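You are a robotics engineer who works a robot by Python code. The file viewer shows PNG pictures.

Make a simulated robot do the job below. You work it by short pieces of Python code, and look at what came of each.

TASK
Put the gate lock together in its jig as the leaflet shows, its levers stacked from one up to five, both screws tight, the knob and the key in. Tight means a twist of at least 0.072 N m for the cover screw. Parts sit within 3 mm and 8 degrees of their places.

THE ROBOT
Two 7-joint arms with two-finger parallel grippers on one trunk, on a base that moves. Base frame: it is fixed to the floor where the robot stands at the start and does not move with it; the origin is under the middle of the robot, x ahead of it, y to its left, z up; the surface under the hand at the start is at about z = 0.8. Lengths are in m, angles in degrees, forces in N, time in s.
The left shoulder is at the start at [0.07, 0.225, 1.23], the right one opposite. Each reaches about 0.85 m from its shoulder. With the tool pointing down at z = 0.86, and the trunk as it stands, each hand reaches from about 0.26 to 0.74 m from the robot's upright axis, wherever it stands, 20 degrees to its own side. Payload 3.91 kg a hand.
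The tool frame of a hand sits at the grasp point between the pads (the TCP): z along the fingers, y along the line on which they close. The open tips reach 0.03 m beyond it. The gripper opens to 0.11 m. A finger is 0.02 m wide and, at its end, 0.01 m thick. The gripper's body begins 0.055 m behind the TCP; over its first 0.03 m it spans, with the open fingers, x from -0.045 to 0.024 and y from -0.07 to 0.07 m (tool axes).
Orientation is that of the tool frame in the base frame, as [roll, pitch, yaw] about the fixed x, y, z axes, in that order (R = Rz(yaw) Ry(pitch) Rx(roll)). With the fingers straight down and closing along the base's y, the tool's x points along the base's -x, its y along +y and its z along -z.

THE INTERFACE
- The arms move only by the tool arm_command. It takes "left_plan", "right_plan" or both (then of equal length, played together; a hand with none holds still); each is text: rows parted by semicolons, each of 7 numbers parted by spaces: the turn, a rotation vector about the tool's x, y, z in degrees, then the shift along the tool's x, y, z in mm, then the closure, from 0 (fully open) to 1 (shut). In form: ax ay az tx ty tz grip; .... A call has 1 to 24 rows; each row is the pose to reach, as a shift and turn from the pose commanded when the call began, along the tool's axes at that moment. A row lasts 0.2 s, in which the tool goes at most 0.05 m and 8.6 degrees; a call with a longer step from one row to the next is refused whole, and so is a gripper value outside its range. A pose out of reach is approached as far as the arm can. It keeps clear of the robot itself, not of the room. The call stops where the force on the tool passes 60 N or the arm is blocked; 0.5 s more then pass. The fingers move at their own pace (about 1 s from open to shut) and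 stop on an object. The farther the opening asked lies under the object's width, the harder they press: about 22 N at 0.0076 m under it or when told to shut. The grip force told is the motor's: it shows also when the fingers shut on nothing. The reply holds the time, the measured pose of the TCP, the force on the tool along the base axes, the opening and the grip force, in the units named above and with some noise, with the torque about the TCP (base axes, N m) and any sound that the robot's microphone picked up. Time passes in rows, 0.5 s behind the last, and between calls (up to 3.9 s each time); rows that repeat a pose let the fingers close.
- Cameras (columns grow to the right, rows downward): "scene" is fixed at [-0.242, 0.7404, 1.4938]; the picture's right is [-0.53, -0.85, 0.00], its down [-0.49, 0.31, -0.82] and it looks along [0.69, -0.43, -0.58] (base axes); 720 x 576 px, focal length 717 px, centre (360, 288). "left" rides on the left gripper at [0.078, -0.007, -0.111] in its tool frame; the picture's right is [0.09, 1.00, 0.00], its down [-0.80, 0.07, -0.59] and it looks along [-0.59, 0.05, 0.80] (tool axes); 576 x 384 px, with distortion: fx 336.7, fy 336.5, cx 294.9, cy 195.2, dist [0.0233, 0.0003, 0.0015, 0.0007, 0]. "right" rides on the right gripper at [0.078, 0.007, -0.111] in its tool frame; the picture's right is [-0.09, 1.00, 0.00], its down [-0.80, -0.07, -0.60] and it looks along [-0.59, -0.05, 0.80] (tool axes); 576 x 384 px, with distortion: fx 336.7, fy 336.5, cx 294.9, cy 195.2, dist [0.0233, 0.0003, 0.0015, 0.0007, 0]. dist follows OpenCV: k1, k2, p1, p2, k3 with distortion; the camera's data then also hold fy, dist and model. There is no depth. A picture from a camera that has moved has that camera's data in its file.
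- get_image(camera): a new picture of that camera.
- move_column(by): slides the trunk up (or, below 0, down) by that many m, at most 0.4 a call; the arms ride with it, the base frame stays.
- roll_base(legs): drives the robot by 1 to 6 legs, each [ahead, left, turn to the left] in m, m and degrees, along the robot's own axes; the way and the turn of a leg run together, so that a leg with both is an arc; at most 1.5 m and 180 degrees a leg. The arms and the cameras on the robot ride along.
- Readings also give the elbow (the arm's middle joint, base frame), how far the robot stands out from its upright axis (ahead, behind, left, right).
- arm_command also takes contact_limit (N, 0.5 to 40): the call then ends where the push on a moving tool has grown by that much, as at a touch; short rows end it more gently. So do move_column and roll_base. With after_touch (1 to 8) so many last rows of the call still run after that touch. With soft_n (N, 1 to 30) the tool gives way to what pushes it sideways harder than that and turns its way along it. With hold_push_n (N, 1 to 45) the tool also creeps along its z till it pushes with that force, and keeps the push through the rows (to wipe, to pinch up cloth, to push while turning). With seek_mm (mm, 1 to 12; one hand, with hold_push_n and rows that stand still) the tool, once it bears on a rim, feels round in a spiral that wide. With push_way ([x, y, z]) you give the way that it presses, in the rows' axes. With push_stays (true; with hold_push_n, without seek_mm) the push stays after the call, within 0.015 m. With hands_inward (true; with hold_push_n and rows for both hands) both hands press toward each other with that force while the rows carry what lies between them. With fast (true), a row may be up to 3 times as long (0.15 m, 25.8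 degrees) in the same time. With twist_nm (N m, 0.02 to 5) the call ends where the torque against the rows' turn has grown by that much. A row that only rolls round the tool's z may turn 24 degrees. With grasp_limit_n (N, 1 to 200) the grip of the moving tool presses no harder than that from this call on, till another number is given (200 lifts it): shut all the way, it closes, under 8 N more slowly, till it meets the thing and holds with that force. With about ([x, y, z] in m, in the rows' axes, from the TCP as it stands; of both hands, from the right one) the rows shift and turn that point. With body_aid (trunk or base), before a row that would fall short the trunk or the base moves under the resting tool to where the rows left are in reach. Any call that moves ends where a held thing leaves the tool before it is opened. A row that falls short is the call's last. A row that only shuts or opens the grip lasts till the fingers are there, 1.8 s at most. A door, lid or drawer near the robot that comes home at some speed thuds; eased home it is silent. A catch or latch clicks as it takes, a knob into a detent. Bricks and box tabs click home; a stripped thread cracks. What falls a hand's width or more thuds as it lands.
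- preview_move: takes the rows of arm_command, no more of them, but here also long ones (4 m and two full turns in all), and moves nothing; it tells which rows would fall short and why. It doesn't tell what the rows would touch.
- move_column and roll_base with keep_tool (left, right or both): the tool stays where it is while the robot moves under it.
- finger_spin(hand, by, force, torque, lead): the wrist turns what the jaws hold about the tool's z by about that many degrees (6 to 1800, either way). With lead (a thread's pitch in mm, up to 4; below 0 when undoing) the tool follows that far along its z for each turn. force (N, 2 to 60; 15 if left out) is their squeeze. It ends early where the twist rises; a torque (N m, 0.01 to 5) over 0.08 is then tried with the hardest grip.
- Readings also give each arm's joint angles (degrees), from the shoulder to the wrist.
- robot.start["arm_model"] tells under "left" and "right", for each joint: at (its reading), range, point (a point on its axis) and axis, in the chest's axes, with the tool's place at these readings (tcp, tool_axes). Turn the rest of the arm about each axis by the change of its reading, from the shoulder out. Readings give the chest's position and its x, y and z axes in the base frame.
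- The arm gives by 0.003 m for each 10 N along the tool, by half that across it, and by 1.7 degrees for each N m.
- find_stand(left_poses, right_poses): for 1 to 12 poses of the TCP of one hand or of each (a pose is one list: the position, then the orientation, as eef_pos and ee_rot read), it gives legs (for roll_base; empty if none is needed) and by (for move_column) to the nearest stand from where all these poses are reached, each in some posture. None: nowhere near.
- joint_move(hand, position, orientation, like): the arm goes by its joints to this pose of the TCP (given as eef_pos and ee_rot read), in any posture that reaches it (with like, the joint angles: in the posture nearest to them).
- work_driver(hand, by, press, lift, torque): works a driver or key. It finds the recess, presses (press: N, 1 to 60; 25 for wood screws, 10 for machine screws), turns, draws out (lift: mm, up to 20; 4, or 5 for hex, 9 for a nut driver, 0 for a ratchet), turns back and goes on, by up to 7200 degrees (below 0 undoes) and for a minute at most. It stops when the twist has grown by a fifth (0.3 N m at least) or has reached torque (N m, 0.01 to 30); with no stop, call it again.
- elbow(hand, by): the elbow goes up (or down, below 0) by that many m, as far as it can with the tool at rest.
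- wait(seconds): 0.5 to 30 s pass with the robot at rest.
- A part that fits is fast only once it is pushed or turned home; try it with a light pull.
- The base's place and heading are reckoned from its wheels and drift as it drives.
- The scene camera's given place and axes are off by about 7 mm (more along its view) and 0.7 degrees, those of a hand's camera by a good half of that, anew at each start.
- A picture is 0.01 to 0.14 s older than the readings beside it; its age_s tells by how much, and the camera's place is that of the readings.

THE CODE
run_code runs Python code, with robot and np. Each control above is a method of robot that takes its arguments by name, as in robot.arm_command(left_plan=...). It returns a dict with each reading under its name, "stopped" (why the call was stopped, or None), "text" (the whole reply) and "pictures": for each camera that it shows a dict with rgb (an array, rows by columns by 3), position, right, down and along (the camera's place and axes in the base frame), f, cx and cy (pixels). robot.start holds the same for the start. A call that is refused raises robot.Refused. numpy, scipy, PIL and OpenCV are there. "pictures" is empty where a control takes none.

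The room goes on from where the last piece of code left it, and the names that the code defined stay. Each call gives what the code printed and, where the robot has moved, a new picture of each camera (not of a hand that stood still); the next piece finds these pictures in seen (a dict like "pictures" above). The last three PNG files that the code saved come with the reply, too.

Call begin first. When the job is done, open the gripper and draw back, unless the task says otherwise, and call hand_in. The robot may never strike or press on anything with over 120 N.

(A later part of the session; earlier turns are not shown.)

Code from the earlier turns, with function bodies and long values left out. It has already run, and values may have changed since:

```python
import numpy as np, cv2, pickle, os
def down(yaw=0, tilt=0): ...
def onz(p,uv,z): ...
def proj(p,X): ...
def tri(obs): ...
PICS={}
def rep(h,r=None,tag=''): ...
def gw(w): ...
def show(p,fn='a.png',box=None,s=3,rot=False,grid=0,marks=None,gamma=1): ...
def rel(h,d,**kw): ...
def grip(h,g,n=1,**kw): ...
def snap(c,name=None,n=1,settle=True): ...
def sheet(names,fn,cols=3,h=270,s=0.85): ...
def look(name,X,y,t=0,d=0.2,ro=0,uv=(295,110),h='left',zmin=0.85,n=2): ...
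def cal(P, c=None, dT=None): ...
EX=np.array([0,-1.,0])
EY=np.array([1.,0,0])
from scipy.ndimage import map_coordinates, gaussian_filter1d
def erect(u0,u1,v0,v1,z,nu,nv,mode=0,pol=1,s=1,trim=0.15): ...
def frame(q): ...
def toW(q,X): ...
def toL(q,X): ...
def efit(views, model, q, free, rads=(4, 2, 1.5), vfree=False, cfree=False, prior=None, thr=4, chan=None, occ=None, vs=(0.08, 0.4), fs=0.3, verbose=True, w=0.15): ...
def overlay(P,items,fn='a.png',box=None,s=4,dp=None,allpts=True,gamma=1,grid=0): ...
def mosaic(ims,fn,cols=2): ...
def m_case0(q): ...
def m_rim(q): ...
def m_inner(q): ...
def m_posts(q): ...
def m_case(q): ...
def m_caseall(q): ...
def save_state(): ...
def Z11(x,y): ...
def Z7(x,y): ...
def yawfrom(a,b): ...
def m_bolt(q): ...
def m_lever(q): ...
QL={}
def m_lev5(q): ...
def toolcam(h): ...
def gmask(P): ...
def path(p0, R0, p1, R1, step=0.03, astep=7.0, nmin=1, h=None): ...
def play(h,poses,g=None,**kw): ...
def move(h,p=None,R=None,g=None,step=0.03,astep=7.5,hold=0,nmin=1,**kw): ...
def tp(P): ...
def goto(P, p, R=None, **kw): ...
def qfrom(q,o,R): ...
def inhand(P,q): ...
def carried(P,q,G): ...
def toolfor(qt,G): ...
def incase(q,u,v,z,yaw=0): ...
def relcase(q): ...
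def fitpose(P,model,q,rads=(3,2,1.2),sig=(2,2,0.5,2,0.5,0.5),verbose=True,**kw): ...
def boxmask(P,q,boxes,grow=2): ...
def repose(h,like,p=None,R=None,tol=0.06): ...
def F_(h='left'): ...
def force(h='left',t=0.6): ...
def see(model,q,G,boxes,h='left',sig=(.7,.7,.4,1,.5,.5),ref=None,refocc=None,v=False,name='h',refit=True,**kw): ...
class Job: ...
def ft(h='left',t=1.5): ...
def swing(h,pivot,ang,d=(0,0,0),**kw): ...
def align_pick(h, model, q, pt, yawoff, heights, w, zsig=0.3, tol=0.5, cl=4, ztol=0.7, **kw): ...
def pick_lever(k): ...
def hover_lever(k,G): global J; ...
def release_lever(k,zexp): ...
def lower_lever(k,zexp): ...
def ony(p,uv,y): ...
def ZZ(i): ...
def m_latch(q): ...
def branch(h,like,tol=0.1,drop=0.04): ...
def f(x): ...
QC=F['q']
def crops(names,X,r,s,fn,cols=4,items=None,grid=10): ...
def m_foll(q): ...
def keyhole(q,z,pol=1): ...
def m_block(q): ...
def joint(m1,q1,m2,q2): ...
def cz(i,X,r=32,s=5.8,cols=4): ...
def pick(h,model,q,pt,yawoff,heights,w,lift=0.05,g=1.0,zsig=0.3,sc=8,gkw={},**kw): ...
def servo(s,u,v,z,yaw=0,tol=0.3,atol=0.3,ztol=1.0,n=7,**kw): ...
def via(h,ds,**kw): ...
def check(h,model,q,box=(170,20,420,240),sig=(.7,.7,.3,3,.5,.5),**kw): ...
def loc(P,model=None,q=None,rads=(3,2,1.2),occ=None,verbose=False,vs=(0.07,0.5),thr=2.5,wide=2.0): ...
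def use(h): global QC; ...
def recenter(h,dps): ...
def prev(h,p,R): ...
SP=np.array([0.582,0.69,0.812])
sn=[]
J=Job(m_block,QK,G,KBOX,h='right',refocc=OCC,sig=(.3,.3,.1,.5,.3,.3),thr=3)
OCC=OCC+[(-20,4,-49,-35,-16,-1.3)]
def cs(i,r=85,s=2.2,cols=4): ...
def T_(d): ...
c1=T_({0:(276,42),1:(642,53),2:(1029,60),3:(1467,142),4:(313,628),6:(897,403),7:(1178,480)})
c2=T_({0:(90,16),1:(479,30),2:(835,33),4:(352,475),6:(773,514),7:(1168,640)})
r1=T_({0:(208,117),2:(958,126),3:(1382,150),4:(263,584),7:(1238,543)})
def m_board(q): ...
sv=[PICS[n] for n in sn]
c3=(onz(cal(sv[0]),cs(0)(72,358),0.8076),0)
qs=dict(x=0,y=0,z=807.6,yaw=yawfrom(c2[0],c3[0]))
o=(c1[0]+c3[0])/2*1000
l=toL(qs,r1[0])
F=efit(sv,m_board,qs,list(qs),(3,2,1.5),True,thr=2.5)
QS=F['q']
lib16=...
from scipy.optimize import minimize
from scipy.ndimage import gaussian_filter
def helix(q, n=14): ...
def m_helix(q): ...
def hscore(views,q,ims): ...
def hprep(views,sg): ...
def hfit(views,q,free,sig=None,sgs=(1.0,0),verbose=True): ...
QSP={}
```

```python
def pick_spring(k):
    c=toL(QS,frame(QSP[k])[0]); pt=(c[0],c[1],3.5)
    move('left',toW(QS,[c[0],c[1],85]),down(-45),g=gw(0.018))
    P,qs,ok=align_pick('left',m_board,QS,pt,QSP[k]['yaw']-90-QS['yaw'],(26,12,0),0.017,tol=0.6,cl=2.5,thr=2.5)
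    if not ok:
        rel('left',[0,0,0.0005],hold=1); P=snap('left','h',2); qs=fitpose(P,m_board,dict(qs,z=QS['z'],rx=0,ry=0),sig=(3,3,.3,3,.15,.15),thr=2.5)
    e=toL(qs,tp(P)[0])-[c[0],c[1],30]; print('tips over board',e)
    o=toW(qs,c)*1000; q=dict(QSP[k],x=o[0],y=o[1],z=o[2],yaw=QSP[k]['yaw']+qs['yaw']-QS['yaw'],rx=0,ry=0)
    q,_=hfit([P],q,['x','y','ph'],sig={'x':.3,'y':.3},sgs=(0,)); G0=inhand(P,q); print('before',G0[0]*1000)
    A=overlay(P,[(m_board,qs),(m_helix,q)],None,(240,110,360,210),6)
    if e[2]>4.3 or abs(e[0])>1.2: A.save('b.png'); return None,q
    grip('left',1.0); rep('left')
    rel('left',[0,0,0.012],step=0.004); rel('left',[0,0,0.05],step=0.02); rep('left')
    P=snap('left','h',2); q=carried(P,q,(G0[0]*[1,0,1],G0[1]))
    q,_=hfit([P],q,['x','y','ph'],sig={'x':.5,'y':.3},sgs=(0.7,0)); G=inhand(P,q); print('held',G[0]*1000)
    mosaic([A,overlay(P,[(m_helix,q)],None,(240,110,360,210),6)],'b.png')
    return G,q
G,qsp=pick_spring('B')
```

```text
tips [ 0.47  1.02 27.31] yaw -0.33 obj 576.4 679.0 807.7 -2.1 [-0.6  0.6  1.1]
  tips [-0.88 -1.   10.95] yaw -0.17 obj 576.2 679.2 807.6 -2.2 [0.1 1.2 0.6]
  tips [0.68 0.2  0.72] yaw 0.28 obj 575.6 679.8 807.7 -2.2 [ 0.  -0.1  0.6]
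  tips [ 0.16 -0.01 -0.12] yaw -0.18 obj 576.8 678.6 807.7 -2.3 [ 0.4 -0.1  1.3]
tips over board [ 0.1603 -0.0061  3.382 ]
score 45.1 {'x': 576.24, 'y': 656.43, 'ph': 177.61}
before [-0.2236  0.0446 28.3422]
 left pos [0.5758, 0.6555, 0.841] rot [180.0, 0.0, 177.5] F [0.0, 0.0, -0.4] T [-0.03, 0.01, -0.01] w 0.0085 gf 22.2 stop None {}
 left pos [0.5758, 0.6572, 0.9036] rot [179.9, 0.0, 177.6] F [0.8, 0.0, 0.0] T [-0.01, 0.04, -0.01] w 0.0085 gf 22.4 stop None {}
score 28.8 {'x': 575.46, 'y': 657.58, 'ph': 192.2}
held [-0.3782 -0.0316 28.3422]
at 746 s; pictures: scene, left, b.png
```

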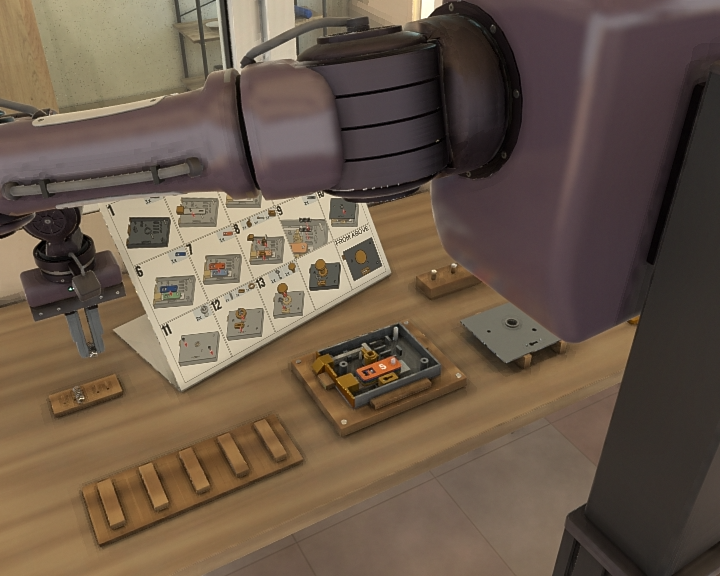

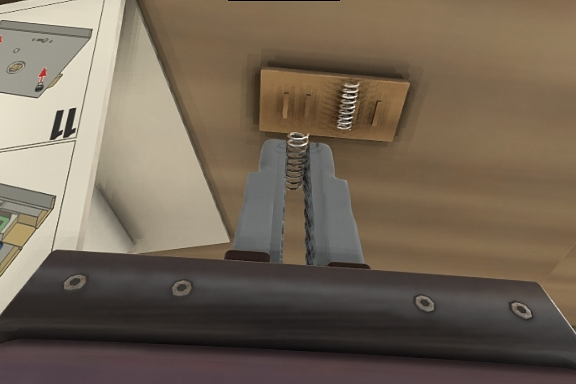

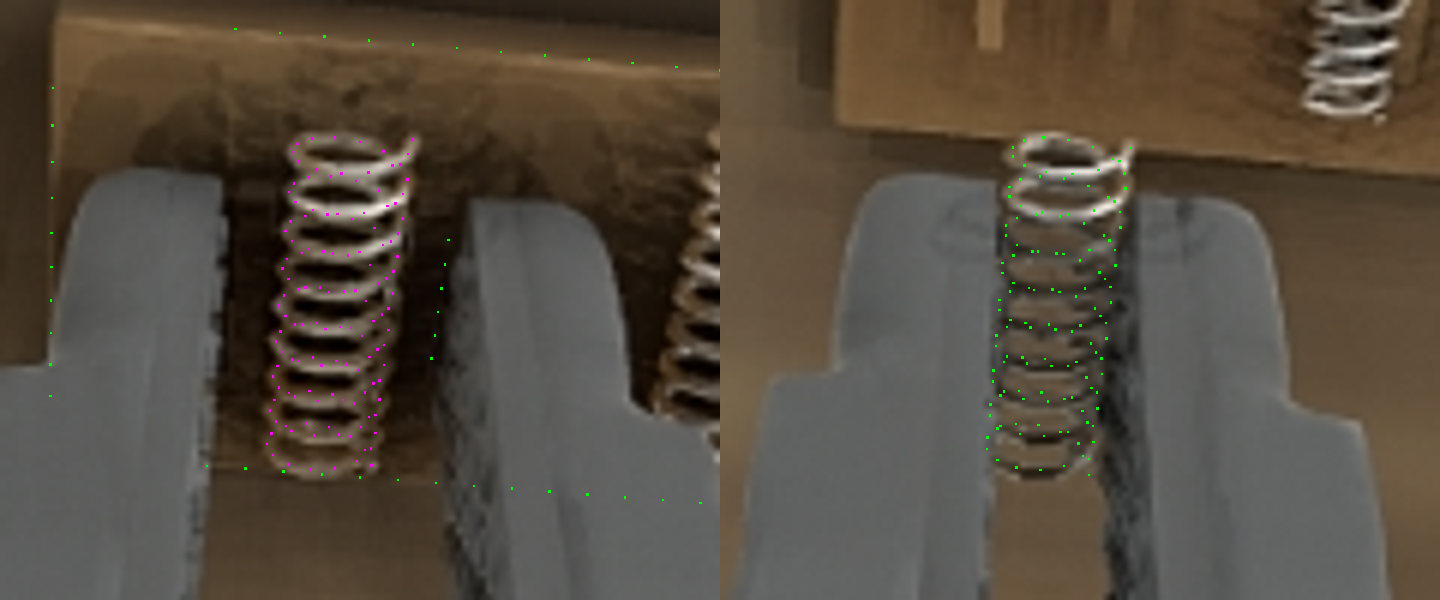

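```python
SBOX=[(-16,16,-5,5,-5,5)]
def hover_spring(G,q,u,v):
    global J
    J=Job(m_helix,q,G,SBOX,h='left',refocc=OCC,refit=False)
    move('left',[0.46,0.62,0.94],down(-50)); move('left',[0.43,0.45,0.94],down(-92))
    p,R=toolfor(incase(q,u,v,12),G); move('left',p+[0,0,0.025],R); move('left',p,R,step=0.01); J.see(v=True)
    J.servo(u,v,4,0,tol=0.35,atol=0.6,n=5); J.show(box=(170,40,420,260),sc=5.5)
G=(np.array([-0.0003,0,0.02834]),G[1]); hover_spring(G,qsp,23.1,10.2)
```

```text
loc n 167 med 0.11 inl 0.99 [ 0.    0.05  0.08 -0.83  0.05  0.18]
  at [22.69  8.26 12.13 -0.01 -0.12  0.15] F [ 0.6 -0.7  0.2] slip [ 0. -0. -0.] n 167 0.99
  at [23.51 11.19  3.83  0.02 -0.06  0.16] F [-0.2  0.1  0.6] slip [ 0. -0. -0.] n 167 0.99
  at [22.94 10.38  4.03  0.04 -0.06  0.17] F [-0.5 -0.3 -0.3] slip [ 0. -0. -0.] n 166 0.99
at 756 s; pictures: scene, left, a.png
```

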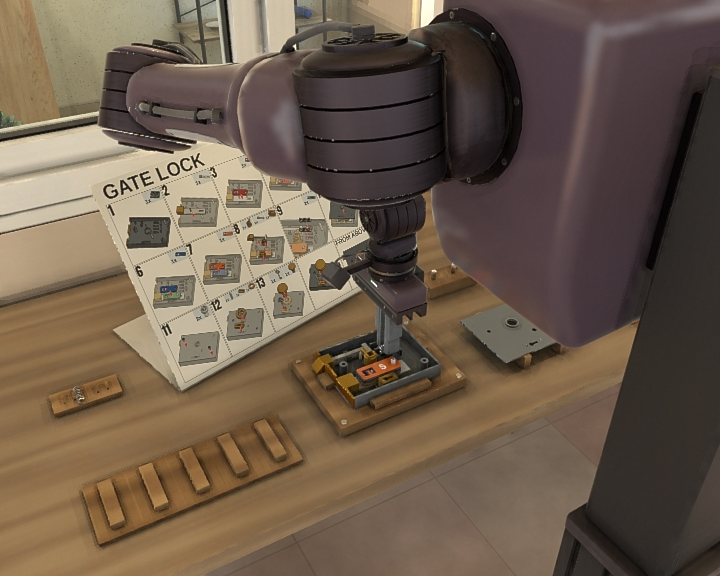

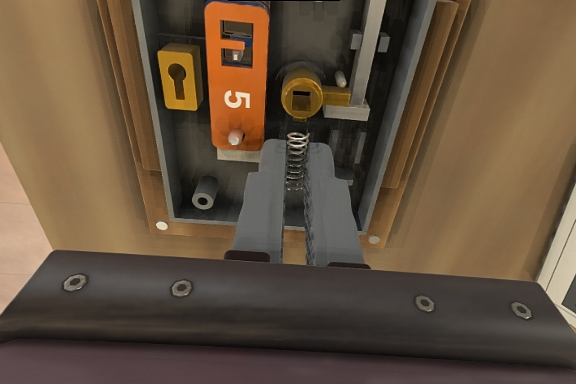

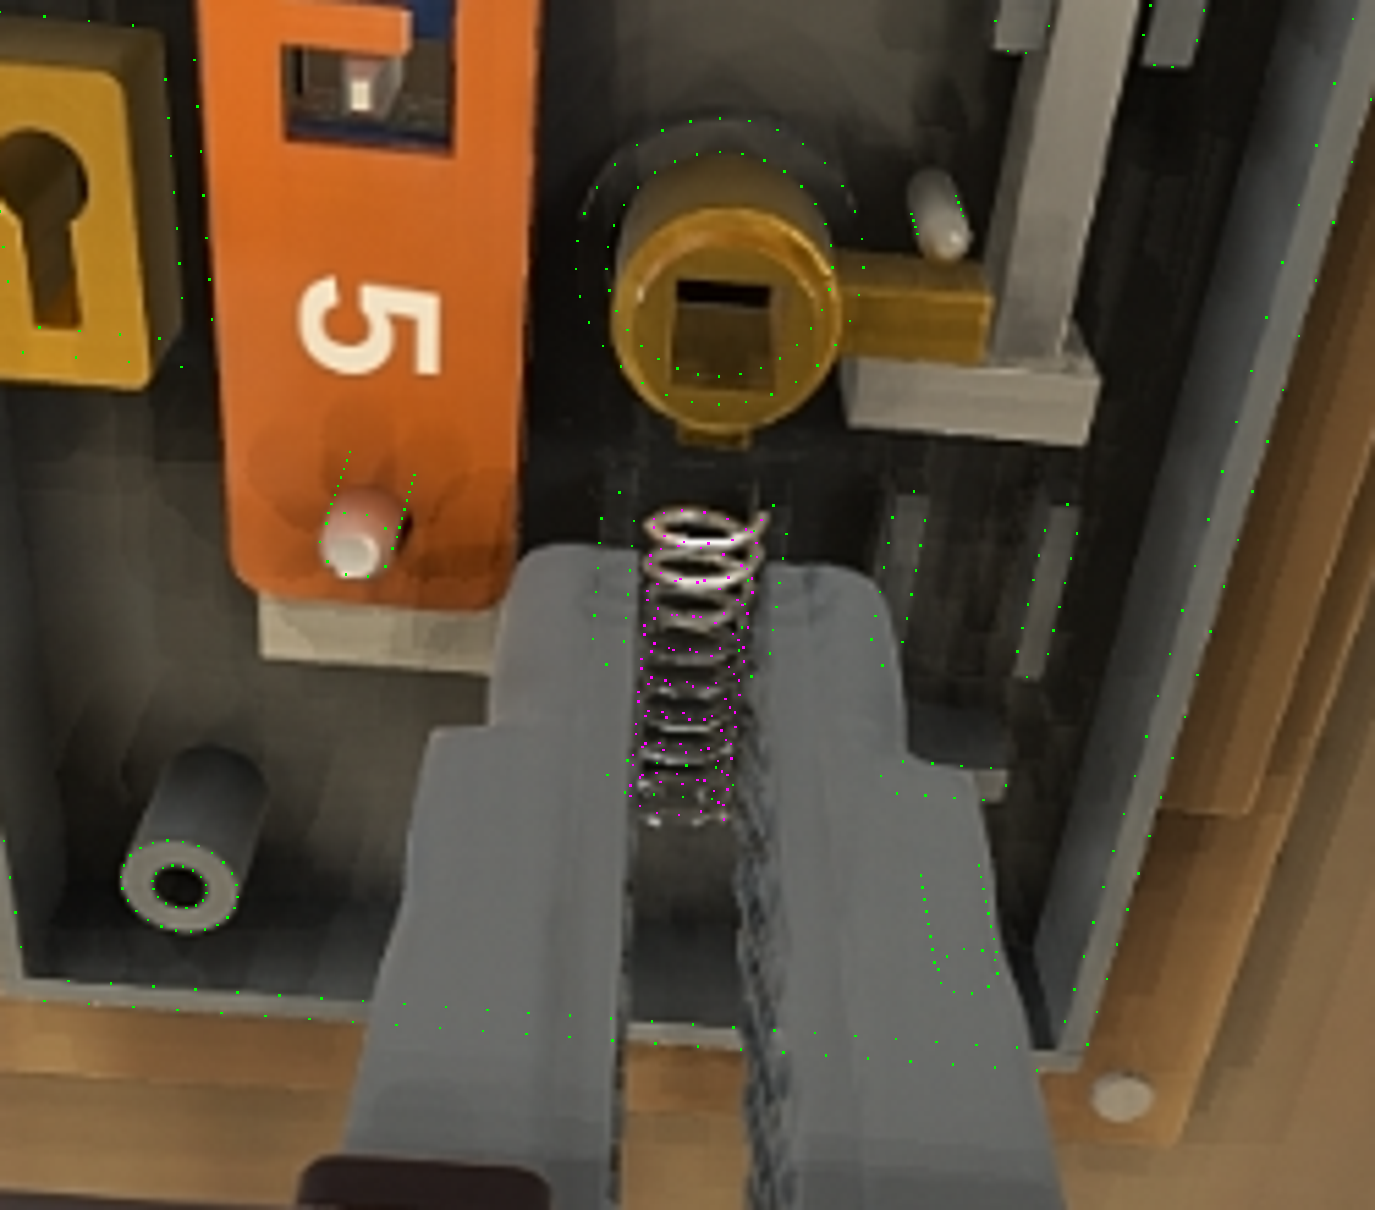

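```python
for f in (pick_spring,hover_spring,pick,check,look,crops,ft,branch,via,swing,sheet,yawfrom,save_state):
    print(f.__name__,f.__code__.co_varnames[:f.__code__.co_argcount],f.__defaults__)
print(QC)
print(OCC)
J.see(); J.show('a.png'); rep('left'); rep('right')
```

```text
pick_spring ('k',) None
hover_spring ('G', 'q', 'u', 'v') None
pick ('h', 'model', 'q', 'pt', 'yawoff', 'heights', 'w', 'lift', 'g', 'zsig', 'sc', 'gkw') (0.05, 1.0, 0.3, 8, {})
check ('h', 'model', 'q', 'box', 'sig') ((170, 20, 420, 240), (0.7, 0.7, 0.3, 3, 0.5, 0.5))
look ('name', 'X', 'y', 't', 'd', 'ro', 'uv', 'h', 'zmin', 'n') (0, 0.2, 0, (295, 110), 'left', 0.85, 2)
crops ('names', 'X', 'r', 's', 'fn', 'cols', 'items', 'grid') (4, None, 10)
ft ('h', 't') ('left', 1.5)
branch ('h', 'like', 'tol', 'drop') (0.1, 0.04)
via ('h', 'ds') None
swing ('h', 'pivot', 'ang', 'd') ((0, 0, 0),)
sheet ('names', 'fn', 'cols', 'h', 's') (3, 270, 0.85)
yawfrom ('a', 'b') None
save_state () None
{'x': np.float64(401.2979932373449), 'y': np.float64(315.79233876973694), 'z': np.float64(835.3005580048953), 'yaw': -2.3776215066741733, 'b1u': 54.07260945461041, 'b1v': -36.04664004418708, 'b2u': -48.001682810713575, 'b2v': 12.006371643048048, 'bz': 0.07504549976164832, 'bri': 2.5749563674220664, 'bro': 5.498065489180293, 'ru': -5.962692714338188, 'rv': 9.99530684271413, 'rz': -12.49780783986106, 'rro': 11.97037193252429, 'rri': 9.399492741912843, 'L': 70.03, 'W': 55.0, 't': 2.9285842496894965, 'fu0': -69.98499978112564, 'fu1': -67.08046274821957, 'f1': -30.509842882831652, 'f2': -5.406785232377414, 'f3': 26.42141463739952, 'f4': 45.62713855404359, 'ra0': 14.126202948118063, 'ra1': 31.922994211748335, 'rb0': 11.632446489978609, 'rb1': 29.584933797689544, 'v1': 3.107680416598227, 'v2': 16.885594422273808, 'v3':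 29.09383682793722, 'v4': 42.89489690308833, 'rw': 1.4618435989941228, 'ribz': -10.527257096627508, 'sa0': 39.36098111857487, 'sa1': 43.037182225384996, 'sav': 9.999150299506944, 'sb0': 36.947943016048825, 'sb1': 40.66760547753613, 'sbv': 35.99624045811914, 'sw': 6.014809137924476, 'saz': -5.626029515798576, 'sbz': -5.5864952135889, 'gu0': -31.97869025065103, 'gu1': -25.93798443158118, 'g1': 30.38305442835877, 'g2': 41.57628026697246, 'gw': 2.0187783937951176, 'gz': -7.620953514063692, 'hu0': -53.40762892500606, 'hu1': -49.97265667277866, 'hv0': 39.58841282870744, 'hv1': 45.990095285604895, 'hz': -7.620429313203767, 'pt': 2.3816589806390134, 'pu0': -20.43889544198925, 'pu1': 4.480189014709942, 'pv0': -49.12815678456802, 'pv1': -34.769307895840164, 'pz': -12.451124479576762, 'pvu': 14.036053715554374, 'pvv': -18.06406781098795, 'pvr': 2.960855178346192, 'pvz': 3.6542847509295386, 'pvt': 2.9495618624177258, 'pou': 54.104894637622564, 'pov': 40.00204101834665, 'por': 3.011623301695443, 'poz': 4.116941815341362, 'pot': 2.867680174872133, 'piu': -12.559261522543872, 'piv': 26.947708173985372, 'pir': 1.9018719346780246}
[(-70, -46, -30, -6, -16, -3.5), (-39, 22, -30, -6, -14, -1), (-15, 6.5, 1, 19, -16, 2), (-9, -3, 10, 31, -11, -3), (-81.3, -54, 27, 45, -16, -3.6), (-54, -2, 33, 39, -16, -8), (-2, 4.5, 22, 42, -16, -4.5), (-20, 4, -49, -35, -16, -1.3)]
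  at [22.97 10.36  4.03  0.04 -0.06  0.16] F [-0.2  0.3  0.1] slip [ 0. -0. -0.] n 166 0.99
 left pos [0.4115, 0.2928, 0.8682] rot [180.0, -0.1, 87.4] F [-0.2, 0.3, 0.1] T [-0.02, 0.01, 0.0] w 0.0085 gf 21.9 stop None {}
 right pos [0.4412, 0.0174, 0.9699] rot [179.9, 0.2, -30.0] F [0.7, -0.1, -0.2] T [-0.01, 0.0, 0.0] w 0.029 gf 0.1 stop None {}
at 756 s; pictures: scene, a.png
```

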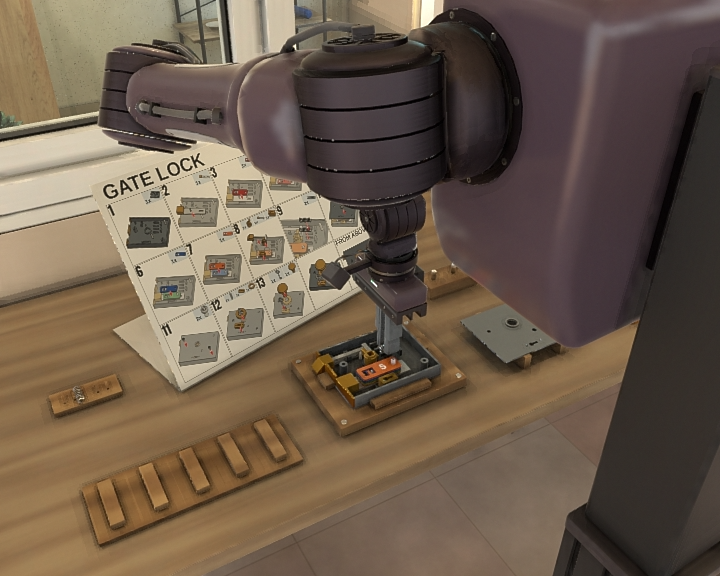

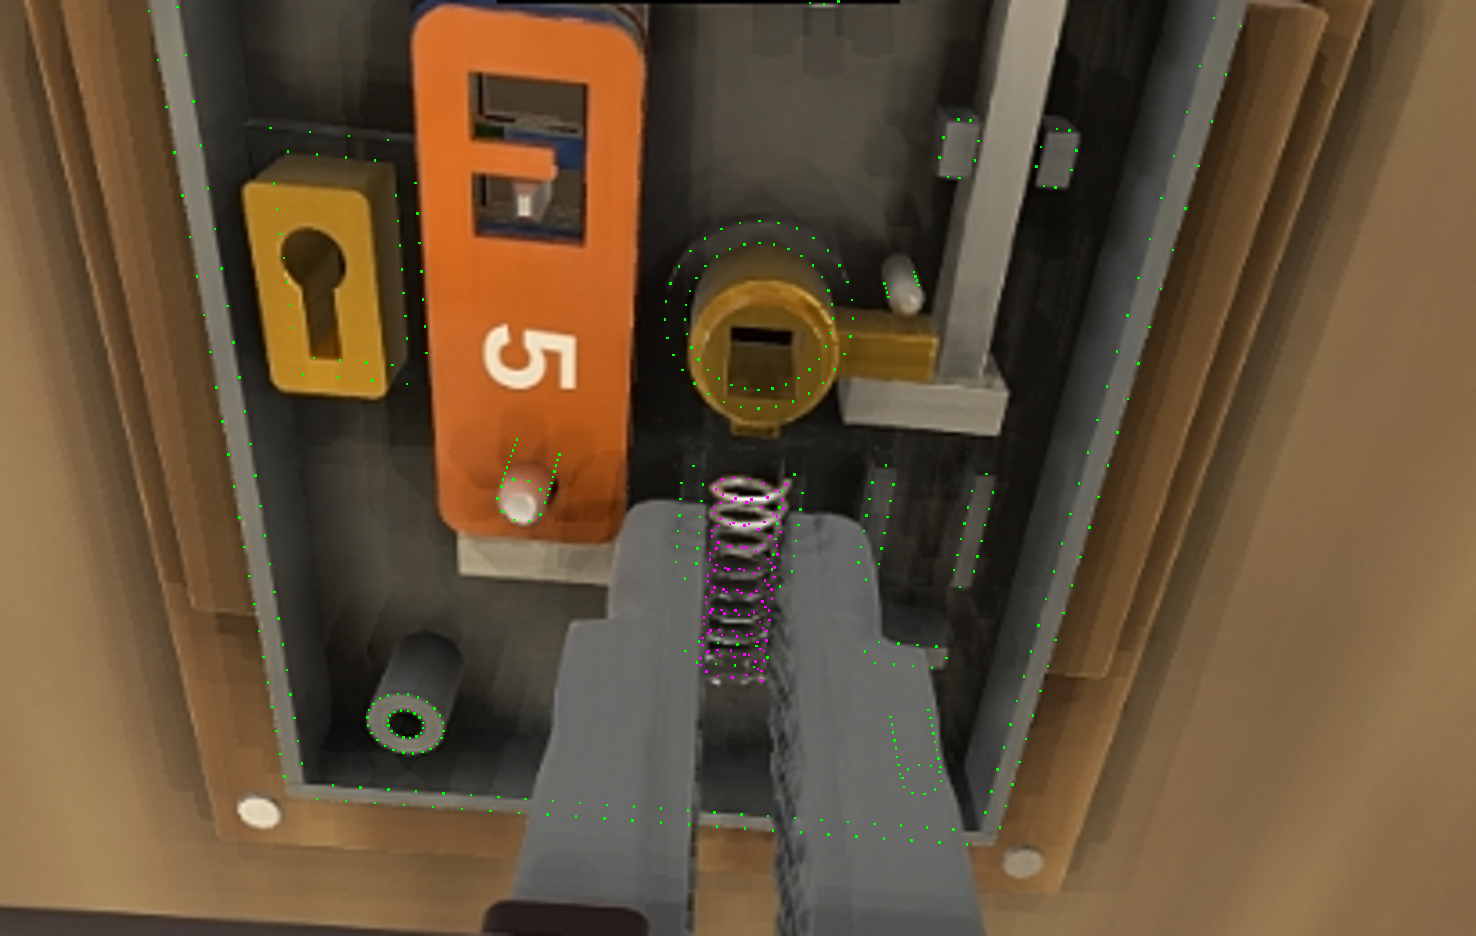

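```python
J.go(23.1,10.3,-3,rot=False,step=0.002,contact_limit=3,hold=1); J.see()
if abs(J.rc[0]-23.1)<0.7 and abs(J.rc[1]-10.3)<0.5:
    J.go(23.1,10.3,-8.7,rot=False,step=0.0008,contact_limit=3,hold=1); J.see()
J.show('a.png'); print(ft('left'))
```

```text
at [22.88 10.83 -3.5   0.03 -0.06  0.17] F [ 0.7  0.1 -0.6] slip [ 0. -0. -0.] n 166 0.98
(array([ 0.4,  0.3, -0.1]), array([0.02, 0.03, 0.  ]))
at 759 s; pictures: scene, left, a.png
```

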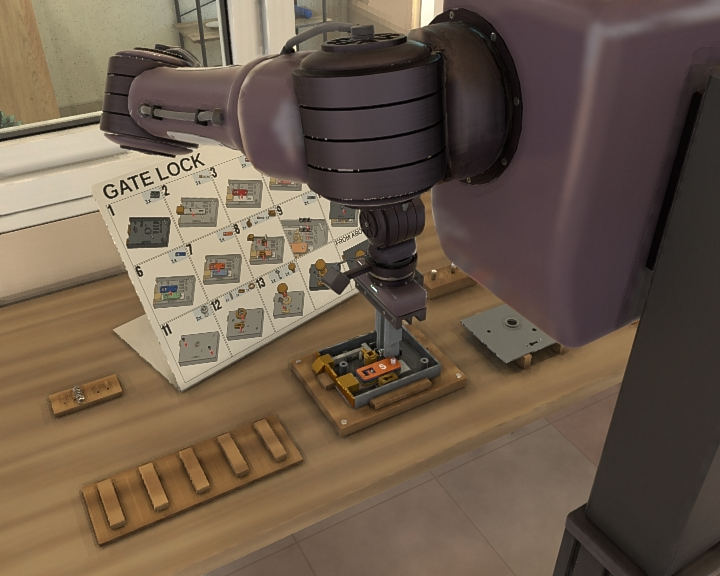

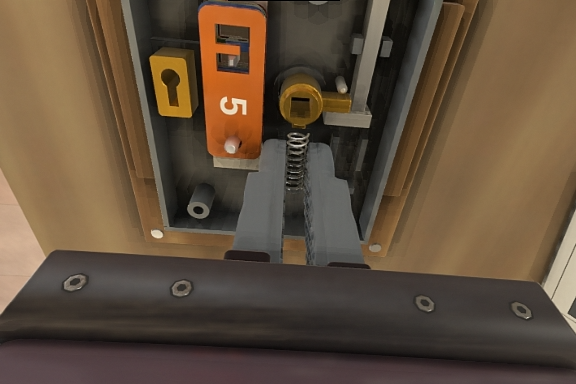

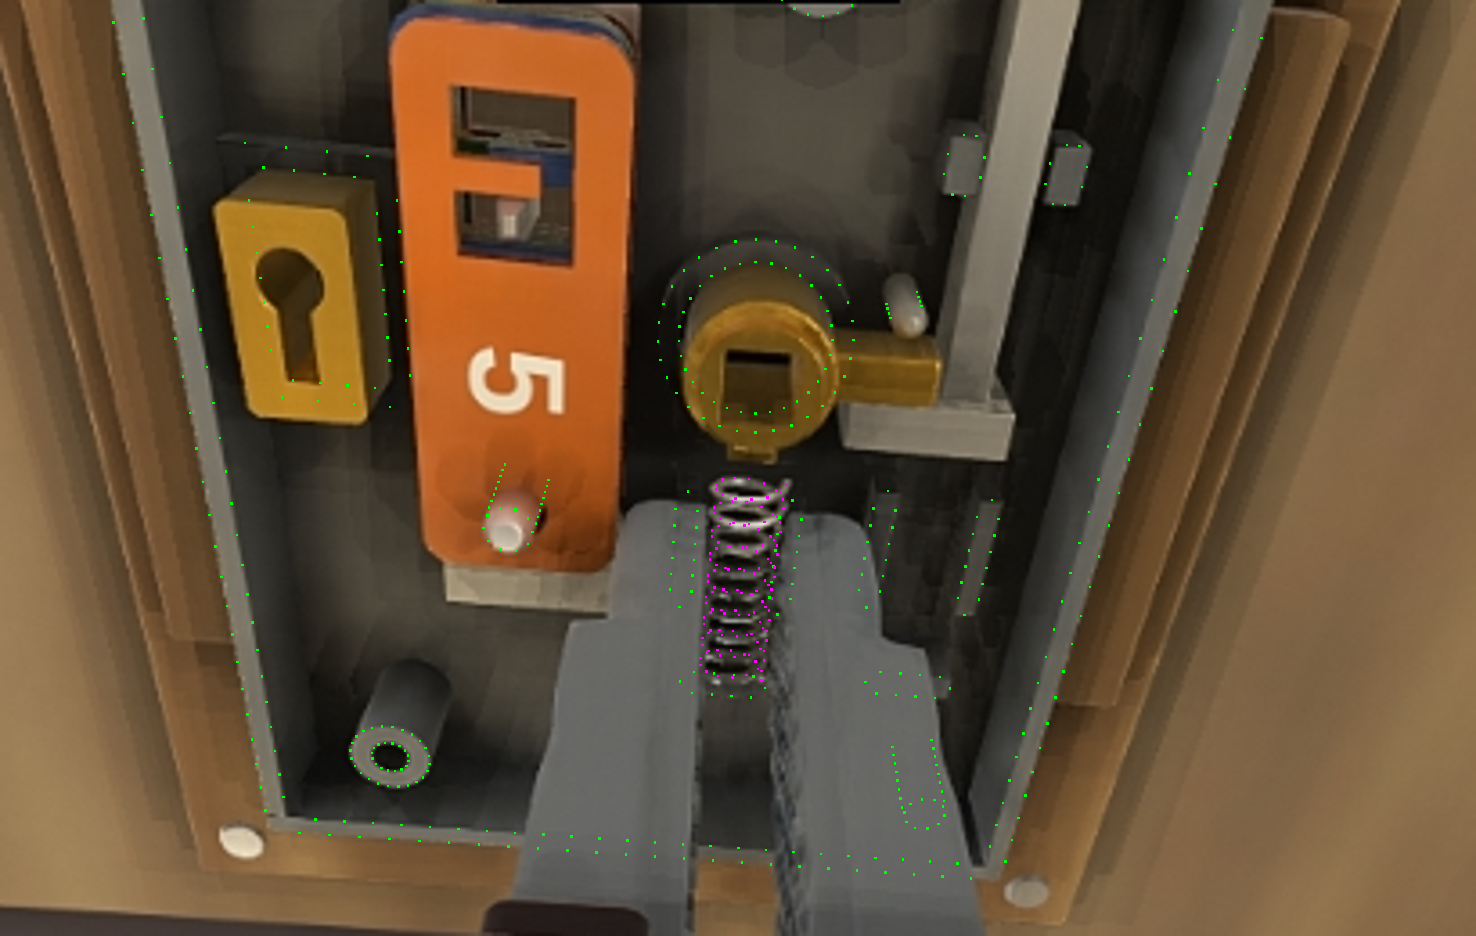

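```python
J.go(23.0,10.2,-8.4,rot=False,step=0.0008,contact_limit=3,hold=1); J.see()
J.show('a.png'); print(ft('left'))
```

```text
at [23.15  9.55 -8.61  0.03 -0.07  0.19] F [-0.2 -1.2  0.2] slip [ 0. -0. -0.] n 168 0.98
(array([ 0.7,  0.2, -0.2]), array([ 0.01,  0.01, -0.01]))
at 763 s; pictures: scene, left, a.png
```

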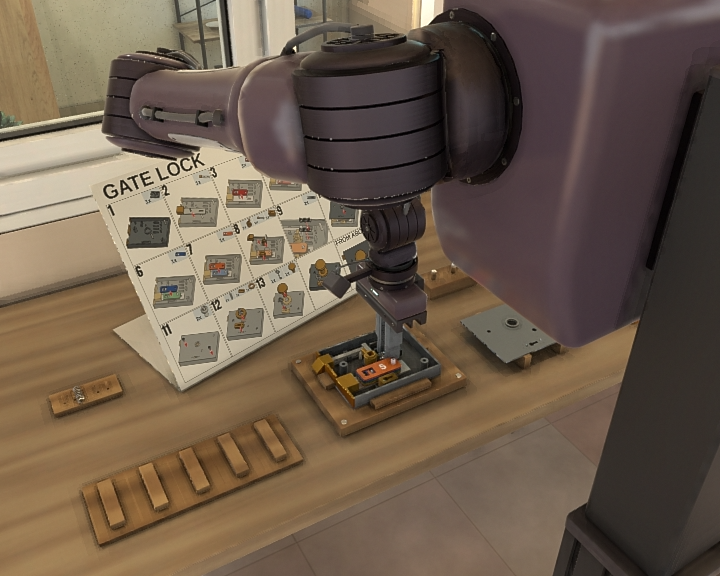

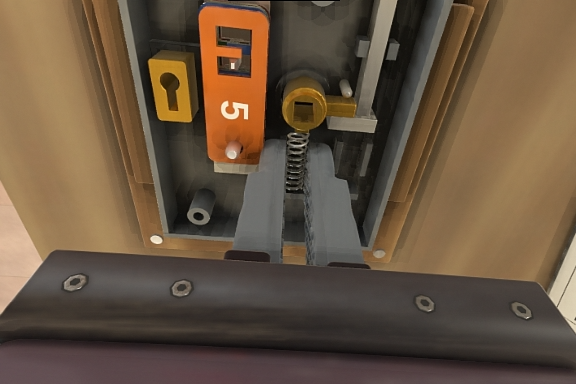

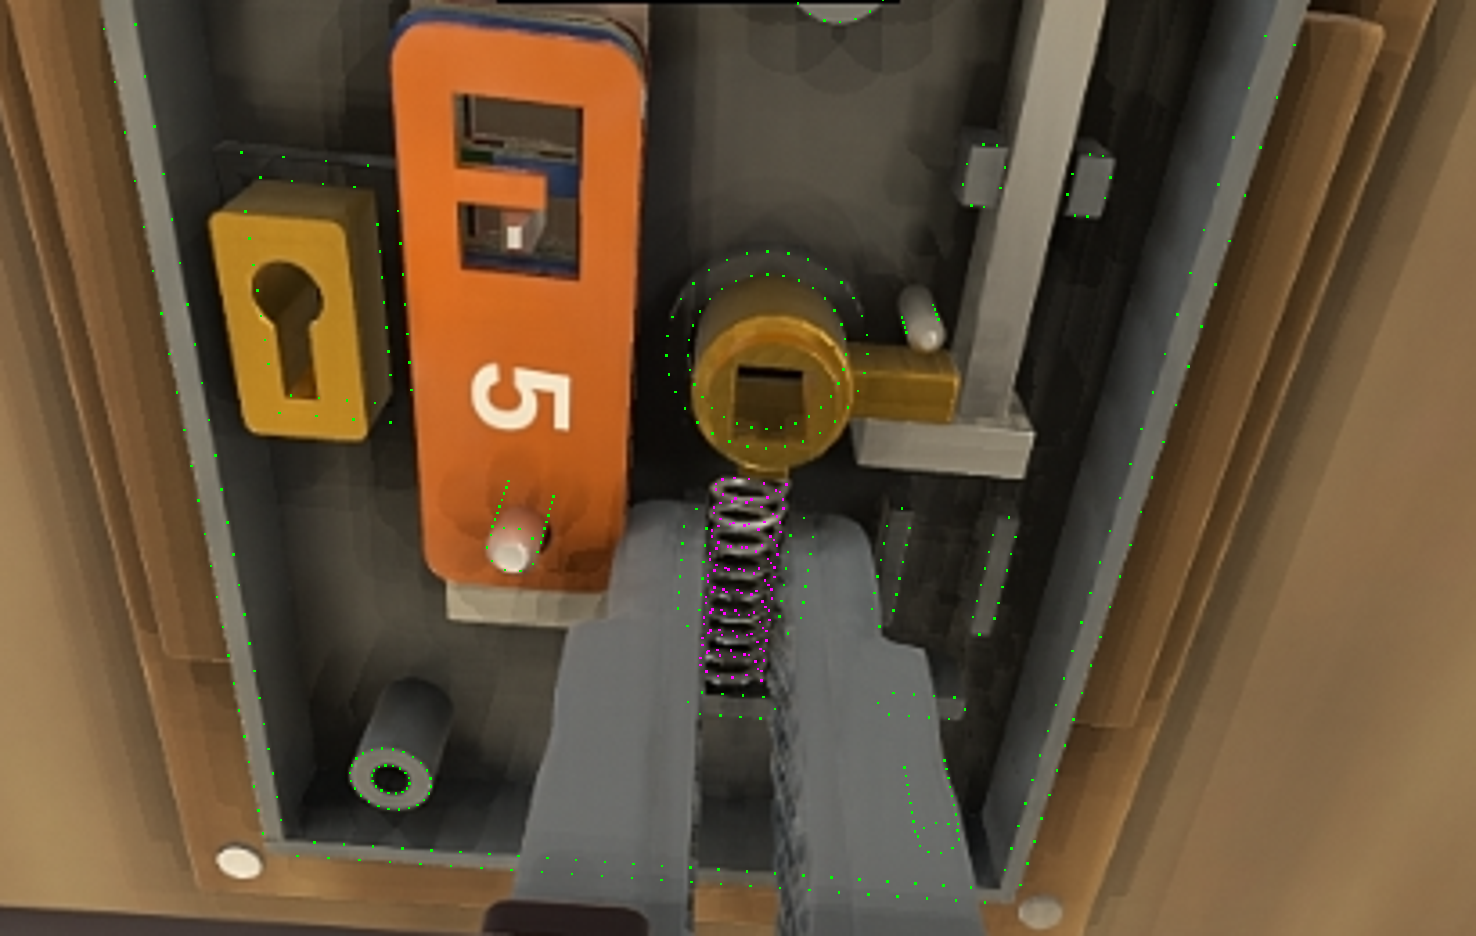

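```python
J.go(23.1,10.3,-8.6,rot=False,step=0.0008,contact_limit=3,hold=1); J.see()
if J.rc[1]<9.9:
    J.go(23.1,10.4,-8.6,rot=False,step=0.0008,contact_limit=3,hold=1); J.see()
if 9.85<J.rc[1]<11:
    grip('left',gw(0.0118),3); rep('left')
    P=snap('left','h',2); show(P,'b.png',(170,20,420,240),4)
    rel('left',[0,0,0.012],step=0.003); rel('left',[0,0,0.04]); 
    P=snap('left','h',2); loc(P,occ=lambda P_,q_:boxmask(P,QC,OCC,1),verbose=True)
    overlay(P,[(m_caseall,QC)],'a.png',(150,0,450,240),4.5)
```

```text
at [23.61 10.53 -8.38  0.01 -0.06  0.15] F [-0.1  0.3  0.5] slip [ 0. -0. -0.] n 166 1.00
 left pos [0.4116, 0.2926, 0.8554] rot [179.6, -0.2, 87.0] F [-0.6, 0.3, 0.2] T [-0.01, -0.01, -0.07] w 0.0117 gf 0.0 stop None {}
loc n 184 med 0.11 inl 0.99 [-0.05  0.03 -0.01 -0.43 -0.95 -0.16]
at 768 s; pictures: scene, left, b.png, a.png
```

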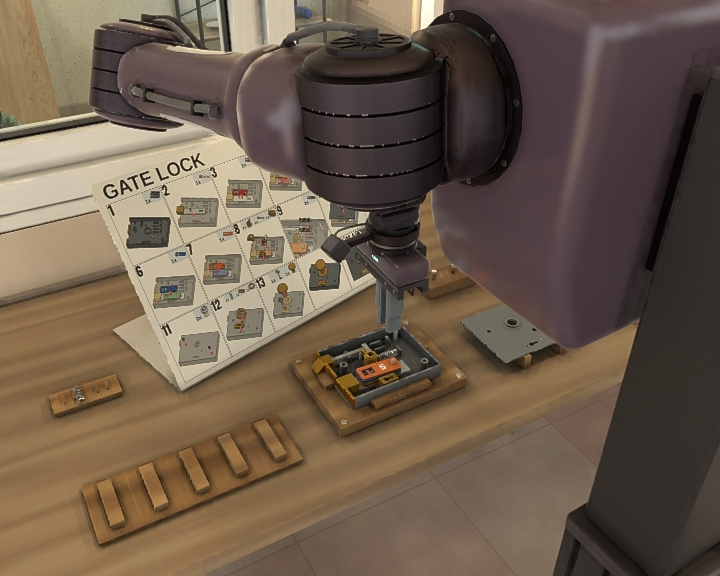

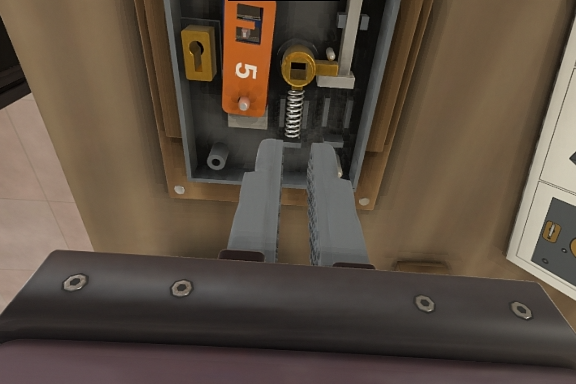

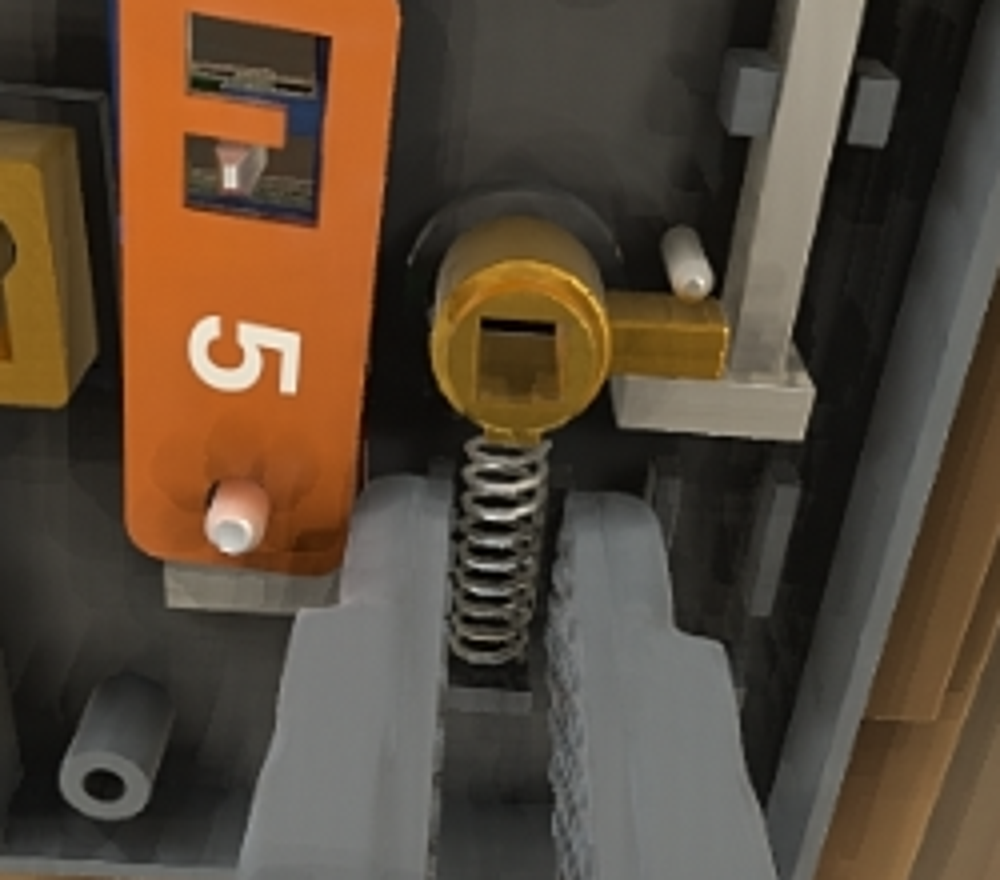

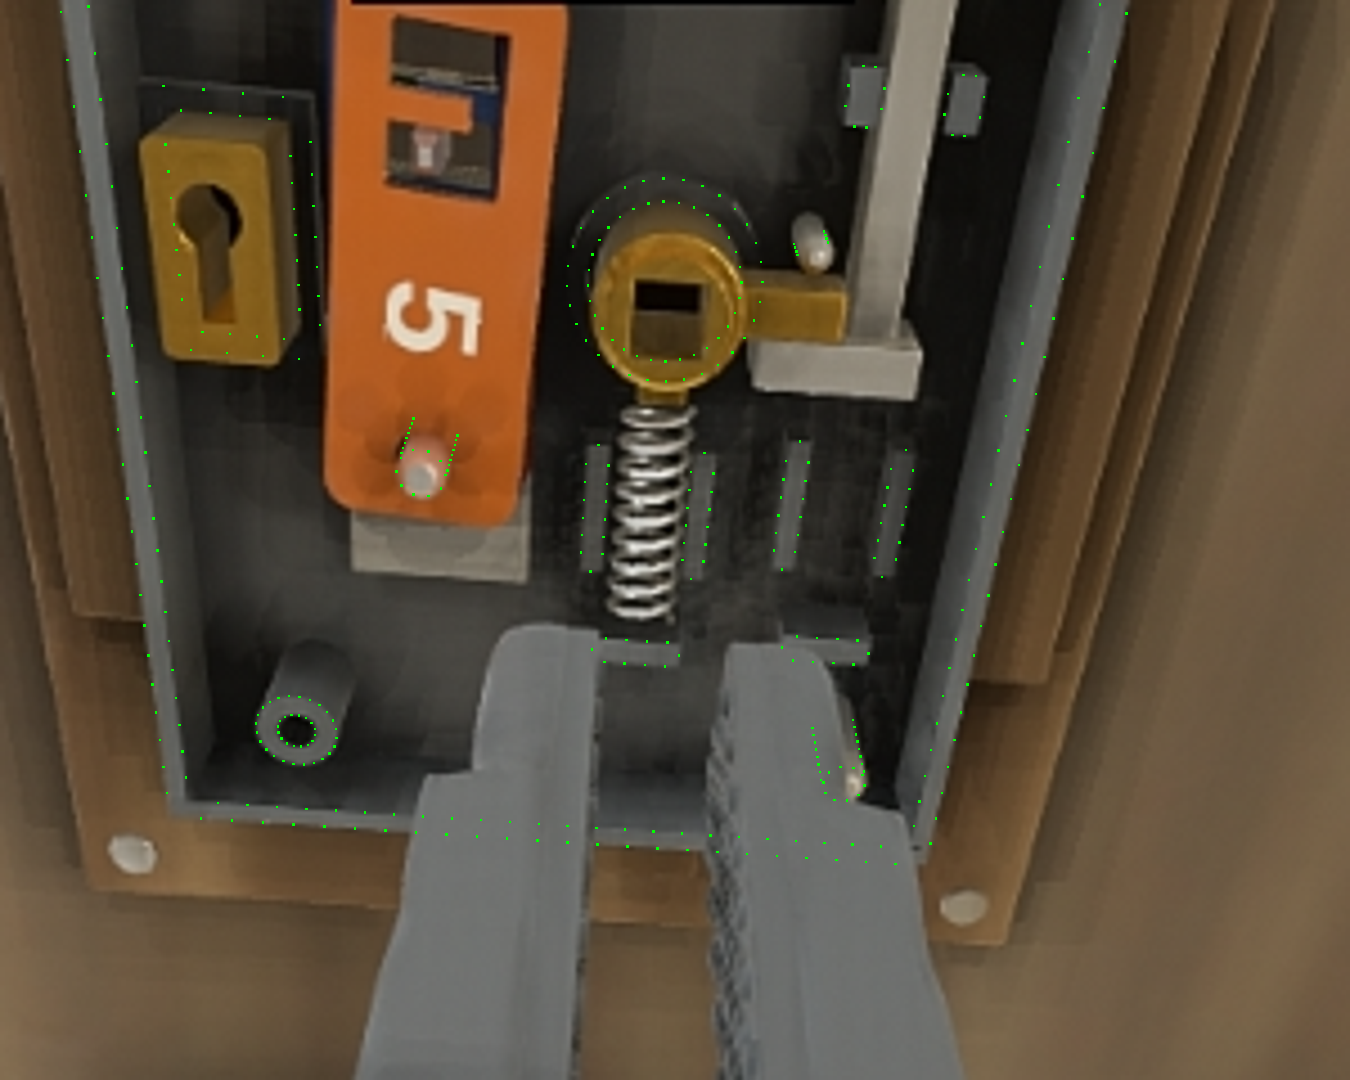

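```python
P=PICS['h']
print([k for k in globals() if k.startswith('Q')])
print(J.q)
qs=dict(incase(J.q,23.3,10.0,-11.5))
best=None
for ph in range(0,360,45):
    q_,sc=hfit([P],dict(qs,ph=ph),['x','y','yaw','ph'],sig={'x':1,'y':1,'yaw':2},verbose=False)
    if best is None or sc>best[1]: best=(q_,sc)
q_,sc=hfit([P],best[0],['x','y','z','yaw','ph','ry'],sig={'x':1,'y':1,'z':1,'yaw':2,'ry':2}); print(relcase(q_))
for k in globals().copy():
    if k.startswith('QL'): print(k,globals()[k])
```

```text
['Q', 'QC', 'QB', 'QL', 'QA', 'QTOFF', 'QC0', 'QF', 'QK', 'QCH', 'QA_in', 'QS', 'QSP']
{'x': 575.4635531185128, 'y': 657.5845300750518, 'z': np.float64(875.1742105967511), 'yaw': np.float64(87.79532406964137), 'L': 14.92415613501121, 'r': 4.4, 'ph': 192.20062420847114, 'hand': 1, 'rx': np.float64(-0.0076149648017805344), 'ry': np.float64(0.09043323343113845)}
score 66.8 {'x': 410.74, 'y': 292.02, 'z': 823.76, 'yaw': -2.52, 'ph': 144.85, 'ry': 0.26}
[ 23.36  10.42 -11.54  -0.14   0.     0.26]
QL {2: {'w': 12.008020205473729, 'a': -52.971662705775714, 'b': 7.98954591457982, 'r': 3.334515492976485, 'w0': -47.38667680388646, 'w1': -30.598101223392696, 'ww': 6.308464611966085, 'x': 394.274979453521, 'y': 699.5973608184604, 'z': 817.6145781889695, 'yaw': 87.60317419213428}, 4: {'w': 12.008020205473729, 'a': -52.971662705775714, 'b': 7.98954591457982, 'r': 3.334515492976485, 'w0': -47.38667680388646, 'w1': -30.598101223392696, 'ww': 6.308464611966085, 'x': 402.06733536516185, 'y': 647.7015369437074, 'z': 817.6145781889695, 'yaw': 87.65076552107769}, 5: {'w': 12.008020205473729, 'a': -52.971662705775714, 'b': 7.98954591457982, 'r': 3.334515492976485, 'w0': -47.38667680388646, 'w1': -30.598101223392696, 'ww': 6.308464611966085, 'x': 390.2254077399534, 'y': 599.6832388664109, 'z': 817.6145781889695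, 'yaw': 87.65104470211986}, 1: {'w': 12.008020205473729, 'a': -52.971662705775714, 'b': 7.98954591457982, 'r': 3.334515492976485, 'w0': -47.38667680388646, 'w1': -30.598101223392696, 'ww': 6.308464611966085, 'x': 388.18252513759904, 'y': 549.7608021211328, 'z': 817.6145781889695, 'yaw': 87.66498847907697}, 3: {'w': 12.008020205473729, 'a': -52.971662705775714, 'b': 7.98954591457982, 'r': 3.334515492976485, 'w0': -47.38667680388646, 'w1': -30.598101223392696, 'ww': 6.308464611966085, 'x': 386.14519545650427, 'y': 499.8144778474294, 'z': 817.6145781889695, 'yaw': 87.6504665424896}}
at 768 s; pictures: none, as the robot has not moved
```

```python
q5=fitpose(P,m_lever,incase(QL[5],14,-18,-1.4),sig=(1,1,0.3,3,.3,.3)); print(relcase(q5))
rel('left',[0,0,0.03])
G,qsp=pick_spring('A')
```

```text
n 34 med 0.38 inl 0.62 x=382.57(0.23) y=301.66(0.20) z=833.94(0.30) yaw=-3.65(0.49) rx=-0.00(0.30) ry=-0.01(0.30) 
[ 14.9  -18.13  -1.36  -1.27  -0.    -0.01]
  tips [-2.39 -0.66 25.54] yaw 0.09 obj 575.9 679.1 807.6 -2.3 [0.1 0.4 0. ]
  tips [ 0.18  0.37 12.39] yaw 0.31 obj 576.7 679.1 807.8 -2.5 [-0.1  0.2  1.2]
  tips [-0.06 -0.71  0.12] yaw 0.25 obj 576.7 679.2 808.0 -2.4 [ 0.   0.1 -0.4]
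  tips [-0.15  0.72  0.5 ] yaw -0.23 obj 576.3 679.4 807.5 -2.4 [ 0.1 -0.2  0.4]
  tips [ 0.03 -0.05  0.54] yaw -0.28 obj 575.4 679.4 807.6 -2.4 [ 0.7 -0.3 -0.2]
tips over board [ 0.0327 -0.0496  4.0391]
score 43.9 {'x': 572.23, 'y': 688.49, 'ph': 179.74}
before [-0.2948 -0.269  28.9988]
 left pos [0.5714, 0.6876, 0.8423] rot [179.6, 0.2, 178.3] F [-0.1, -0.2, -0.2] T [0.01, 0.0, 0.0] w 0.0088 gf 21.8 stop None {}
 left pos [0.5721, 0.6881, 0.9048] rot [179.6, 0.2, 178.3] F [0.2, 0.4, 0.1] T [-0.01, 0.02, -0.01] w 0.0088 gf 21.9 stop None {}
score 27.0 {'x': 572.84, 'y': 688.63, 'ph': 171.93}
held [-1.0323 -0.0701 29.0007]
at 783 s; pictures: scene, left, b.png
```

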